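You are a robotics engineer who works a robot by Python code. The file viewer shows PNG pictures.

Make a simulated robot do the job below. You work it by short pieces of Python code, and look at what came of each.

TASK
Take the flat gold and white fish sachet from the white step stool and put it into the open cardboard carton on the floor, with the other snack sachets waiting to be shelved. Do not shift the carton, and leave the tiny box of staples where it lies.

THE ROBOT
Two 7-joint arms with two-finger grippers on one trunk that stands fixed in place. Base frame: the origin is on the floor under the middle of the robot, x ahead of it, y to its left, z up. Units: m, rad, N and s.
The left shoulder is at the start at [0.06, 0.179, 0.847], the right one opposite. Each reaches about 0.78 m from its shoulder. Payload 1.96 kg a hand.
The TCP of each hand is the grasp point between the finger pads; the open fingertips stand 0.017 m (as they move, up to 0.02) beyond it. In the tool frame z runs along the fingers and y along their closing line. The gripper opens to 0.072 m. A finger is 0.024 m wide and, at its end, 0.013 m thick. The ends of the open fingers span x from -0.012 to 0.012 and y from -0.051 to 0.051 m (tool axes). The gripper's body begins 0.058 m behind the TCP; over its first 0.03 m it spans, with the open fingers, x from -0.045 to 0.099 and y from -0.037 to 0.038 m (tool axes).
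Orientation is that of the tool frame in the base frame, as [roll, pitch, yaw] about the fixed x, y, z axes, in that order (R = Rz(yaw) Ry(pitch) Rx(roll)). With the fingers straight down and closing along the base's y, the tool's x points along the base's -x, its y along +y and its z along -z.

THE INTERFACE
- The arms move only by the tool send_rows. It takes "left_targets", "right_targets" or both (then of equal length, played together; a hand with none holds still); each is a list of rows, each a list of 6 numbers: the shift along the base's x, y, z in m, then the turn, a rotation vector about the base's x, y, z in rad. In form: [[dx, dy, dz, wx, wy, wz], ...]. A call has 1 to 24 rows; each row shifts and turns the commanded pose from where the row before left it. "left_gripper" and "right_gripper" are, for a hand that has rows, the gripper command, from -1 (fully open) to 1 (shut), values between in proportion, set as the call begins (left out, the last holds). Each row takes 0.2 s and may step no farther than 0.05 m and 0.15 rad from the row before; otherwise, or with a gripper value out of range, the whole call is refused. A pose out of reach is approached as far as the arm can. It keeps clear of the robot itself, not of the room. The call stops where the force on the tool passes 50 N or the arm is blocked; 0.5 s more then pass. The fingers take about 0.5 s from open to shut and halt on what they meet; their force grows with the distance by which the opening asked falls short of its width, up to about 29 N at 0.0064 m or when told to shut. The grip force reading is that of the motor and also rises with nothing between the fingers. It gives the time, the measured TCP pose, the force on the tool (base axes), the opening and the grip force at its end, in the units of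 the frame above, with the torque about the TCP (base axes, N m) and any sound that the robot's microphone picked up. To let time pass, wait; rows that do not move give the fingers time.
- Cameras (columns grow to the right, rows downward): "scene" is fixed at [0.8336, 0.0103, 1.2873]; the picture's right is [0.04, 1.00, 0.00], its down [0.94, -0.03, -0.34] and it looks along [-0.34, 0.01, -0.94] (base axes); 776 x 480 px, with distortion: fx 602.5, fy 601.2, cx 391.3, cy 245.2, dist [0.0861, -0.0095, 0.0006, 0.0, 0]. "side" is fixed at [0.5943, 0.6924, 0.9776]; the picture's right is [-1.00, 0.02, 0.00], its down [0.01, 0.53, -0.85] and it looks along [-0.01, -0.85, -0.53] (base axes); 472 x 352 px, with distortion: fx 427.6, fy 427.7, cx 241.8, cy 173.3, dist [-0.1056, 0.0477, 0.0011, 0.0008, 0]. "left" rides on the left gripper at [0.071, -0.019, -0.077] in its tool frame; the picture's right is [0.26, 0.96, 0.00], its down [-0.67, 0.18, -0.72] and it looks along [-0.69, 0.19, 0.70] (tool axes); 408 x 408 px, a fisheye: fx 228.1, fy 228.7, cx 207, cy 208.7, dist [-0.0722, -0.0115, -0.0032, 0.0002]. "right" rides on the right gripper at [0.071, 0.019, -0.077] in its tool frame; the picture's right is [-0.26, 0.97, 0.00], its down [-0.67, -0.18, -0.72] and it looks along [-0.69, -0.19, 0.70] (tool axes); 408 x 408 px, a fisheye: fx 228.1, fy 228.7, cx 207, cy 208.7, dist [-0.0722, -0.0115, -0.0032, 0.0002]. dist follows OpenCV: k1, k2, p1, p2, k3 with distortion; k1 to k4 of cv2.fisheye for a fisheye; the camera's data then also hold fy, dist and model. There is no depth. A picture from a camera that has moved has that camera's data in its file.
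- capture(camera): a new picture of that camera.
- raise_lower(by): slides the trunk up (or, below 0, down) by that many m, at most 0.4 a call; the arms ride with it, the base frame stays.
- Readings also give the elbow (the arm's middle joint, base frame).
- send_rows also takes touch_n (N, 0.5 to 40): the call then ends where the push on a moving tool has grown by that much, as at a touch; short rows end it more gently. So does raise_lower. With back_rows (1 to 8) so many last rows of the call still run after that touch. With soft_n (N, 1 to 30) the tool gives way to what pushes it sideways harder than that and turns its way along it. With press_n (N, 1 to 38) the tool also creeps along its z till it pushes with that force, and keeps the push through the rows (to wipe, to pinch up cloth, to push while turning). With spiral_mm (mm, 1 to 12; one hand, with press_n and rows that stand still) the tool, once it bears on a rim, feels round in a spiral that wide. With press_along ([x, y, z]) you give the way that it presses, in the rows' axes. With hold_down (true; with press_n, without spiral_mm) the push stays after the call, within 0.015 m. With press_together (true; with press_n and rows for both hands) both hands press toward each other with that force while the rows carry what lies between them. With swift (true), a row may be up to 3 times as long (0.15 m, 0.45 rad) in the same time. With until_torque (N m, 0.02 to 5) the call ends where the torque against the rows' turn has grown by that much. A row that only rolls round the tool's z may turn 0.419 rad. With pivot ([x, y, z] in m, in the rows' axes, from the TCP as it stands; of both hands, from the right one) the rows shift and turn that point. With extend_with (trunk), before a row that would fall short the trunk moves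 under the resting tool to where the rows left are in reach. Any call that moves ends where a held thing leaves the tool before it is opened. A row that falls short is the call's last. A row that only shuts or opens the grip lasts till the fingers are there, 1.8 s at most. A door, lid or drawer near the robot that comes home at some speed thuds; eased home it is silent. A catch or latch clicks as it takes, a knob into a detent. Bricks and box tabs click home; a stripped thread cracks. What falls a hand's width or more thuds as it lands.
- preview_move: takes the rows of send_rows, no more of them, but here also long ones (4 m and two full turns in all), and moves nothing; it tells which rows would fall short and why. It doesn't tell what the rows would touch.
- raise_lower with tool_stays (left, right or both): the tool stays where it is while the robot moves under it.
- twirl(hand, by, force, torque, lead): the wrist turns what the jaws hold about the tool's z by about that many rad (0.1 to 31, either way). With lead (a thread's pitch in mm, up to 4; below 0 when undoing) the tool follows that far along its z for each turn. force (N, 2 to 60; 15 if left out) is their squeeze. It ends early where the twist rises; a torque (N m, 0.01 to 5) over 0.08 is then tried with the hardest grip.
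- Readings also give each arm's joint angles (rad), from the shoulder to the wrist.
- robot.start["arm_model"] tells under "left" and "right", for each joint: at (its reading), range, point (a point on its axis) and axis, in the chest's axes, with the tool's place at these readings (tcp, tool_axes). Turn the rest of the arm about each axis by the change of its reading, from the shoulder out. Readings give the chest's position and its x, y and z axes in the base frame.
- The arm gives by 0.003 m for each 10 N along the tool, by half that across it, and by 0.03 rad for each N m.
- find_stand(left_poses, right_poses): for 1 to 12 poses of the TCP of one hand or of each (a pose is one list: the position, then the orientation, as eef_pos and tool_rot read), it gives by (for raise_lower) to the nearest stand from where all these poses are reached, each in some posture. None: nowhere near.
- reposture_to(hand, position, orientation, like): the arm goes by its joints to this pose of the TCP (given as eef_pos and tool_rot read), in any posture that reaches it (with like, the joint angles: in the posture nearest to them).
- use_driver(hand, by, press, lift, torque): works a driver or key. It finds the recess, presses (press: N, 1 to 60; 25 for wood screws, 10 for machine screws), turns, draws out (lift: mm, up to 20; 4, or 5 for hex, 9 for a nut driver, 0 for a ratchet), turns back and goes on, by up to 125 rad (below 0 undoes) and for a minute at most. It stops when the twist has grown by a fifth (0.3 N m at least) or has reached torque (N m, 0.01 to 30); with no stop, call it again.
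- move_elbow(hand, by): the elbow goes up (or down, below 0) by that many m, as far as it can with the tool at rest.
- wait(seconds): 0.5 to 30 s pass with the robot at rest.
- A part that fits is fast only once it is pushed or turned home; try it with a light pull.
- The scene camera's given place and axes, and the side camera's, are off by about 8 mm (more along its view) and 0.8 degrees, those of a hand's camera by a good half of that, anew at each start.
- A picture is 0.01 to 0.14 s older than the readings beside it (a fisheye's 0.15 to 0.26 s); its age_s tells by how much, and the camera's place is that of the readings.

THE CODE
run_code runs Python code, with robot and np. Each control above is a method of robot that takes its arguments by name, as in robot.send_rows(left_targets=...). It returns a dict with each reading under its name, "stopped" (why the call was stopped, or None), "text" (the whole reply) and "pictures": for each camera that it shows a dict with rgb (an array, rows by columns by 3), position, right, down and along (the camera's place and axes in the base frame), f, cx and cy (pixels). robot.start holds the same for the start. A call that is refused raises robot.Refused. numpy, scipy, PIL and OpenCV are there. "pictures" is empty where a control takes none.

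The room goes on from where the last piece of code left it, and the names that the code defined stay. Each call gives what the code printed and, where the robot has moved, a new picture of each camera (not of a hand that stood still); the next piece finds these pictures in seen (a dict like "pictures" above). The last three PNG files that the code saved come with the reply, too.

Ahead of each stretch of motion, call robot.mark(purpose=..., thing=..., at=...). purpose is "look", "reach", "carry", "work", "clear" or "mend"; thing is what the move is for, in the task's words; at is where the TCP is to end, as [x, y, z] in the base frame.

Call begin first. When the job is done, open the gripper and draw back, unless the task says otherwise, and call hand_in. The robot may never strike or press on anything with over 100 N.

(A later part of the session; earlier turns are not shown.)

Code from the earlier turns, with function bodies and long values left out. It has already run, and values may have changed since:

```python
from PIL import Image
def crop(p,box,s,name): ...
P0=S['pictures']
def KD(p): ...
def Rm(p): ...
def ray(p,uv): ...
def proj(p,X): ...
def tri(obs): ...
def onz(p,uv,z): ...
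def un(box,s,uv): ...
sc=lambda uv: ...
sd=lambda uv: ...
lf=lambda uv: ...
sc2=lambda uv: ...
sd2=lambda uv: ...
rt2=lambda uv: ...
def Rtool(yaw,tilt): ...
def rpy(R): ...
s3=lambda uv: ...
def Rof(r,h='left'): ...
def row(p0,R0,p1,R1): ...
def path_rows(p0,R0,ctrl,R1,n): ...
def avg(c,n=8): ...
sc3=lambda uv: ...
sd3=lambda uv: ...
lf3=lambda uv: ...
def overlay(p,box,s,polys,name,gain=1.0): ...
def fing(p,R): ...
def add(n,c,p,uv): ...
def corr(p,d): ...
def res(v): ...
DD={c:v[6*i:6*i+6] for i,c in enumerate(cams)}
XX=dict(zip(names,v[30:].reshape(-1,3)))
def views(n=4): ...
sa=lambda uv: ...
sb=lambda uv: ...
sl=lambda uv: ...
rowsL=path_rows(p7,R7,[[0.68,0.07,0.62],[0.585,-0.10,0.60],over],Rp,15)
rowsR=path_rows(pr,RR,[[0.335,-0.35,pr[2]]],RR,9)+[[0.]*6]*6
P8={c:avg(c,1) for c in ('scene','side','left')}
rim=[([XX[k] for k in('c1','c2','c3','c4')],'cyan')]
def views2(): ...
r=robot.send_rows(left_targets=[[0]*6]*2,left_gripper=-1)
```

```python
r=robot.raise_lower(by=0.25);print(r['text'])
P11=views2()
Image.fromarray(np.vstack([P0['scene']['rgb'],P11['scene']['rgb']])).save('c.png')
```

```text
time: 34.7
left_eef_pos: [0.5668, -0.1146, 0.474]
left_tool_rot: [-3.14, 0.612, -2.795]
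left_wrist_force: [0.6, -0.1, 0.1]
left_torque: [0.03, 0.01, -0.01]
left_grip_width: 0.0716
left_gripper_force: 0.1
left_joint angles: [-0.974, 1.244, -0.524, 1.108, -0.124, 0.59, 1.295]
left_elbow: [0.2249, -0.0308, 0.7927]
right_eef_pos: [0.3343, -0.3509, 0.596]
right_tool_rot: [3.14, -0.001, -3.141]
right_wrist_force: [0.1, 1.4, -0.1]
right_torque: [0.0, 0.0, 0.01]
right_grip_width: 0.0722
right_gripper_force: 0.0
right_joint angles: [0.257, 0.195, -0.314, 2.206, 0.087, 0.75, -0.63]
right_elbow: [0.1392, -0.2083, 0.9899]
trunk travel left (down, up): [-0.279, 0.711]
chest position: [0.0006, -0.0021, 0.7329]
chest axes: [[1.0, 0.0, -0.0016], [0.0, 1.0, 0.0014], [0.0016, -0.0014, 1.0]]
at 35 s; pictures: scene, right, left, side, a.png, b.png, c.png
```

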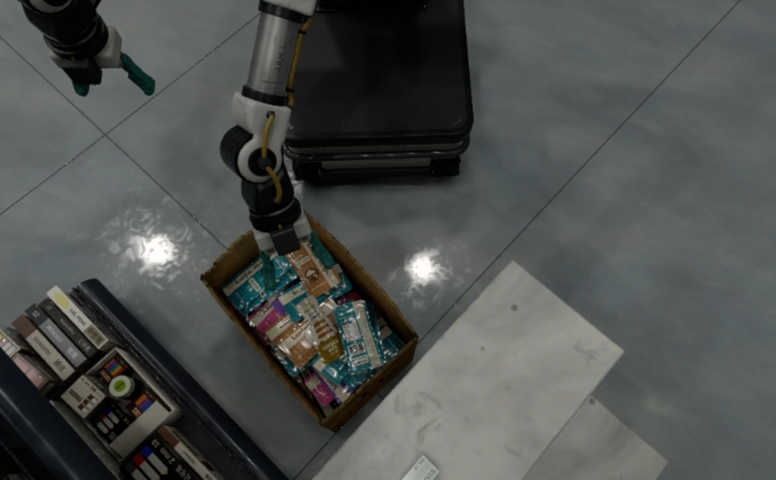

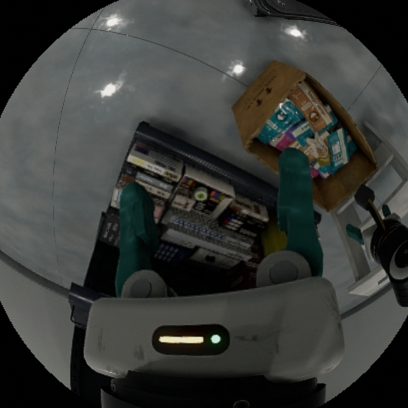

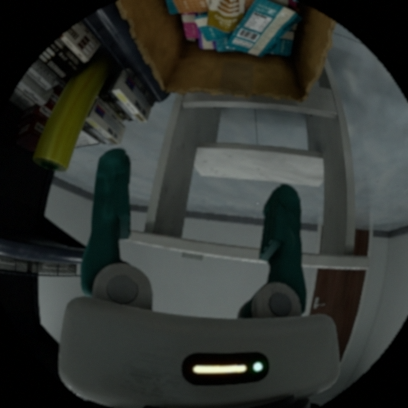

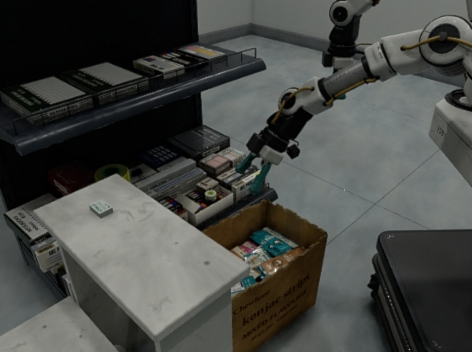

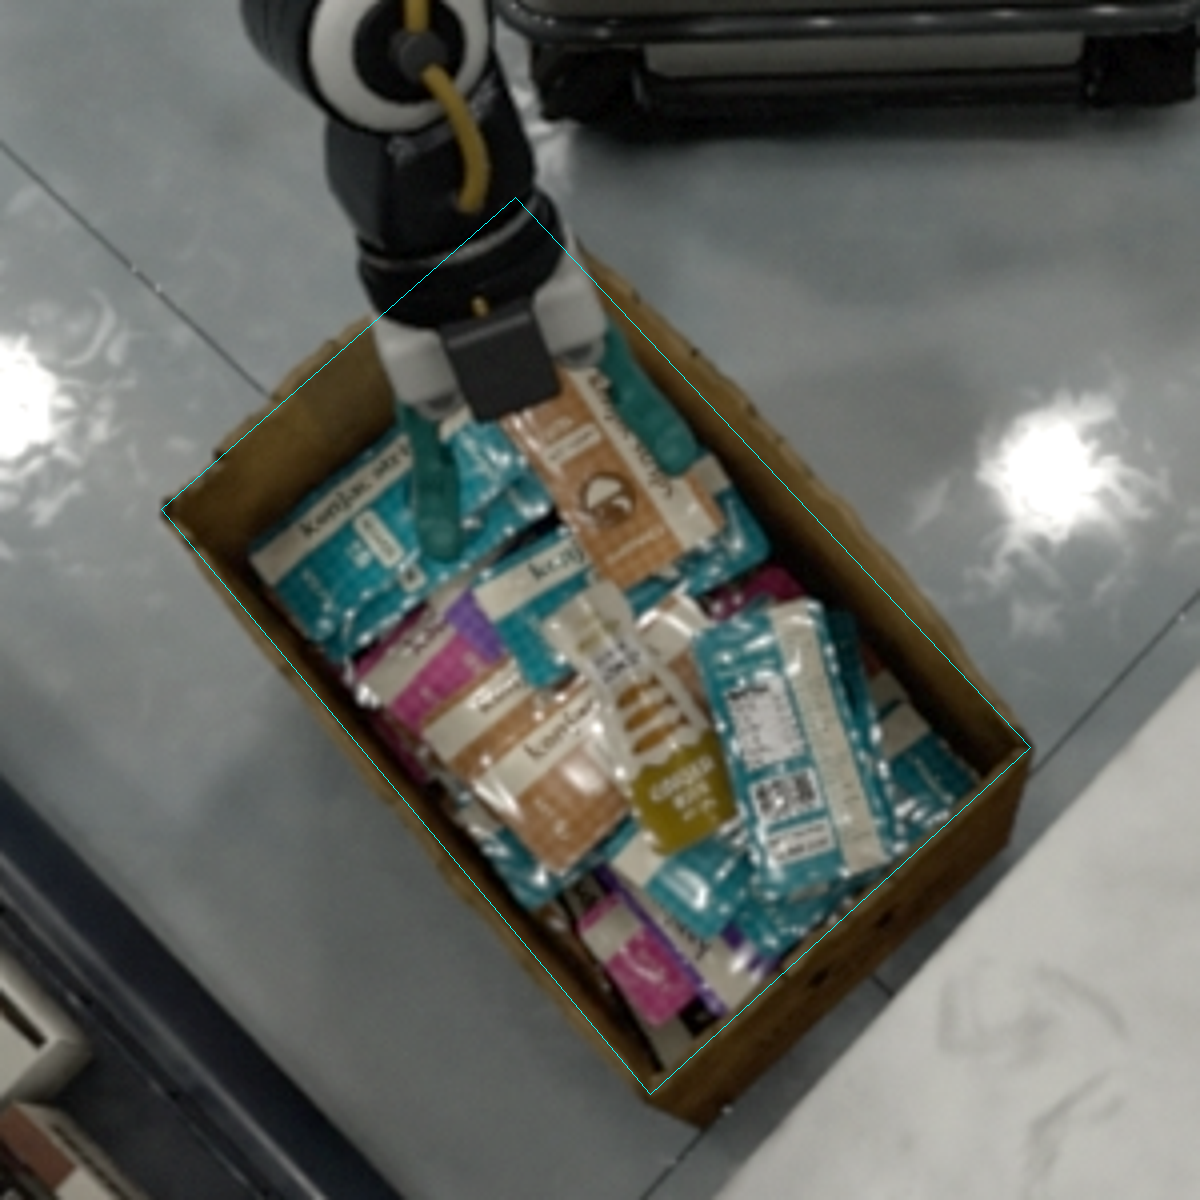

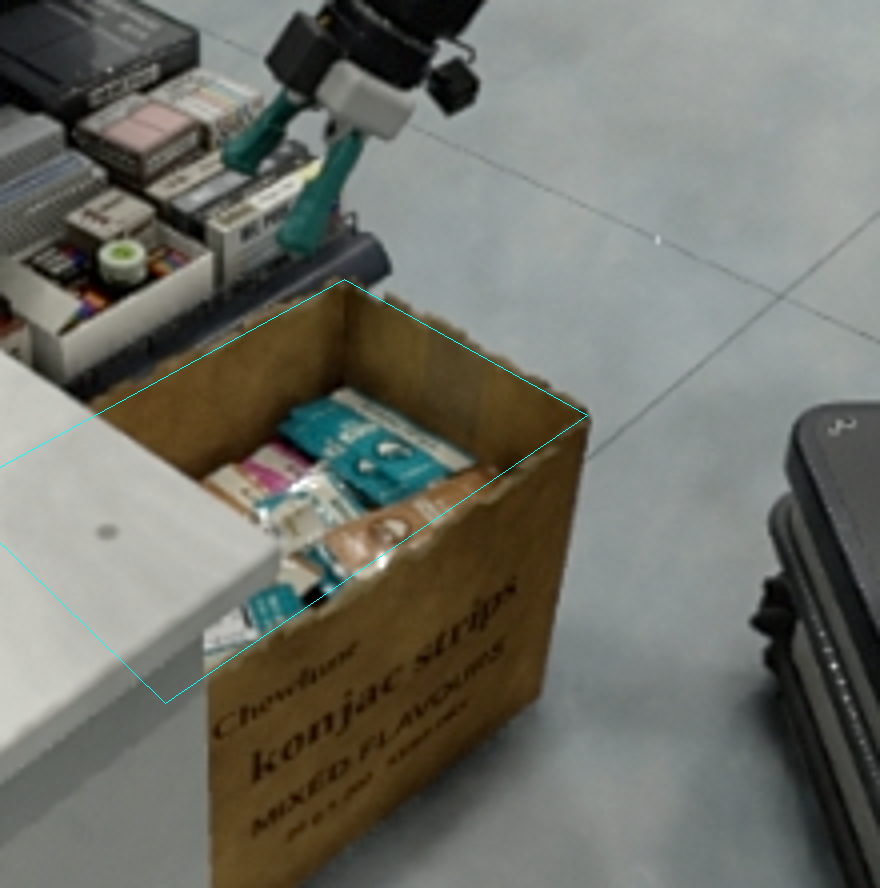

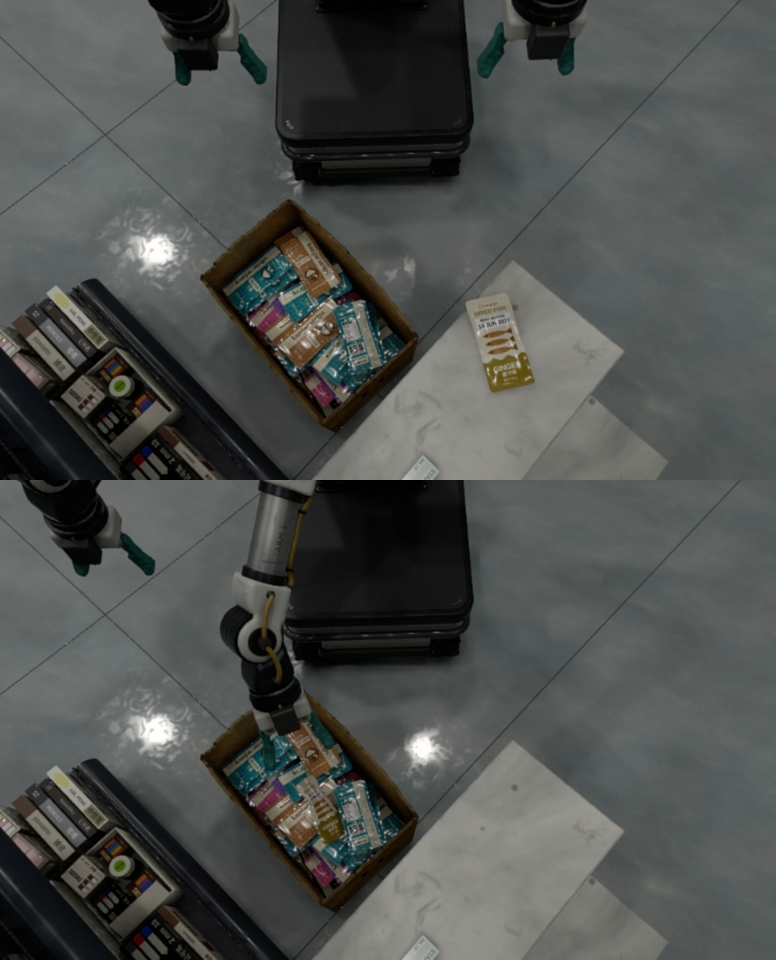

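Request:
hand_in()

```text
Handed in.
```

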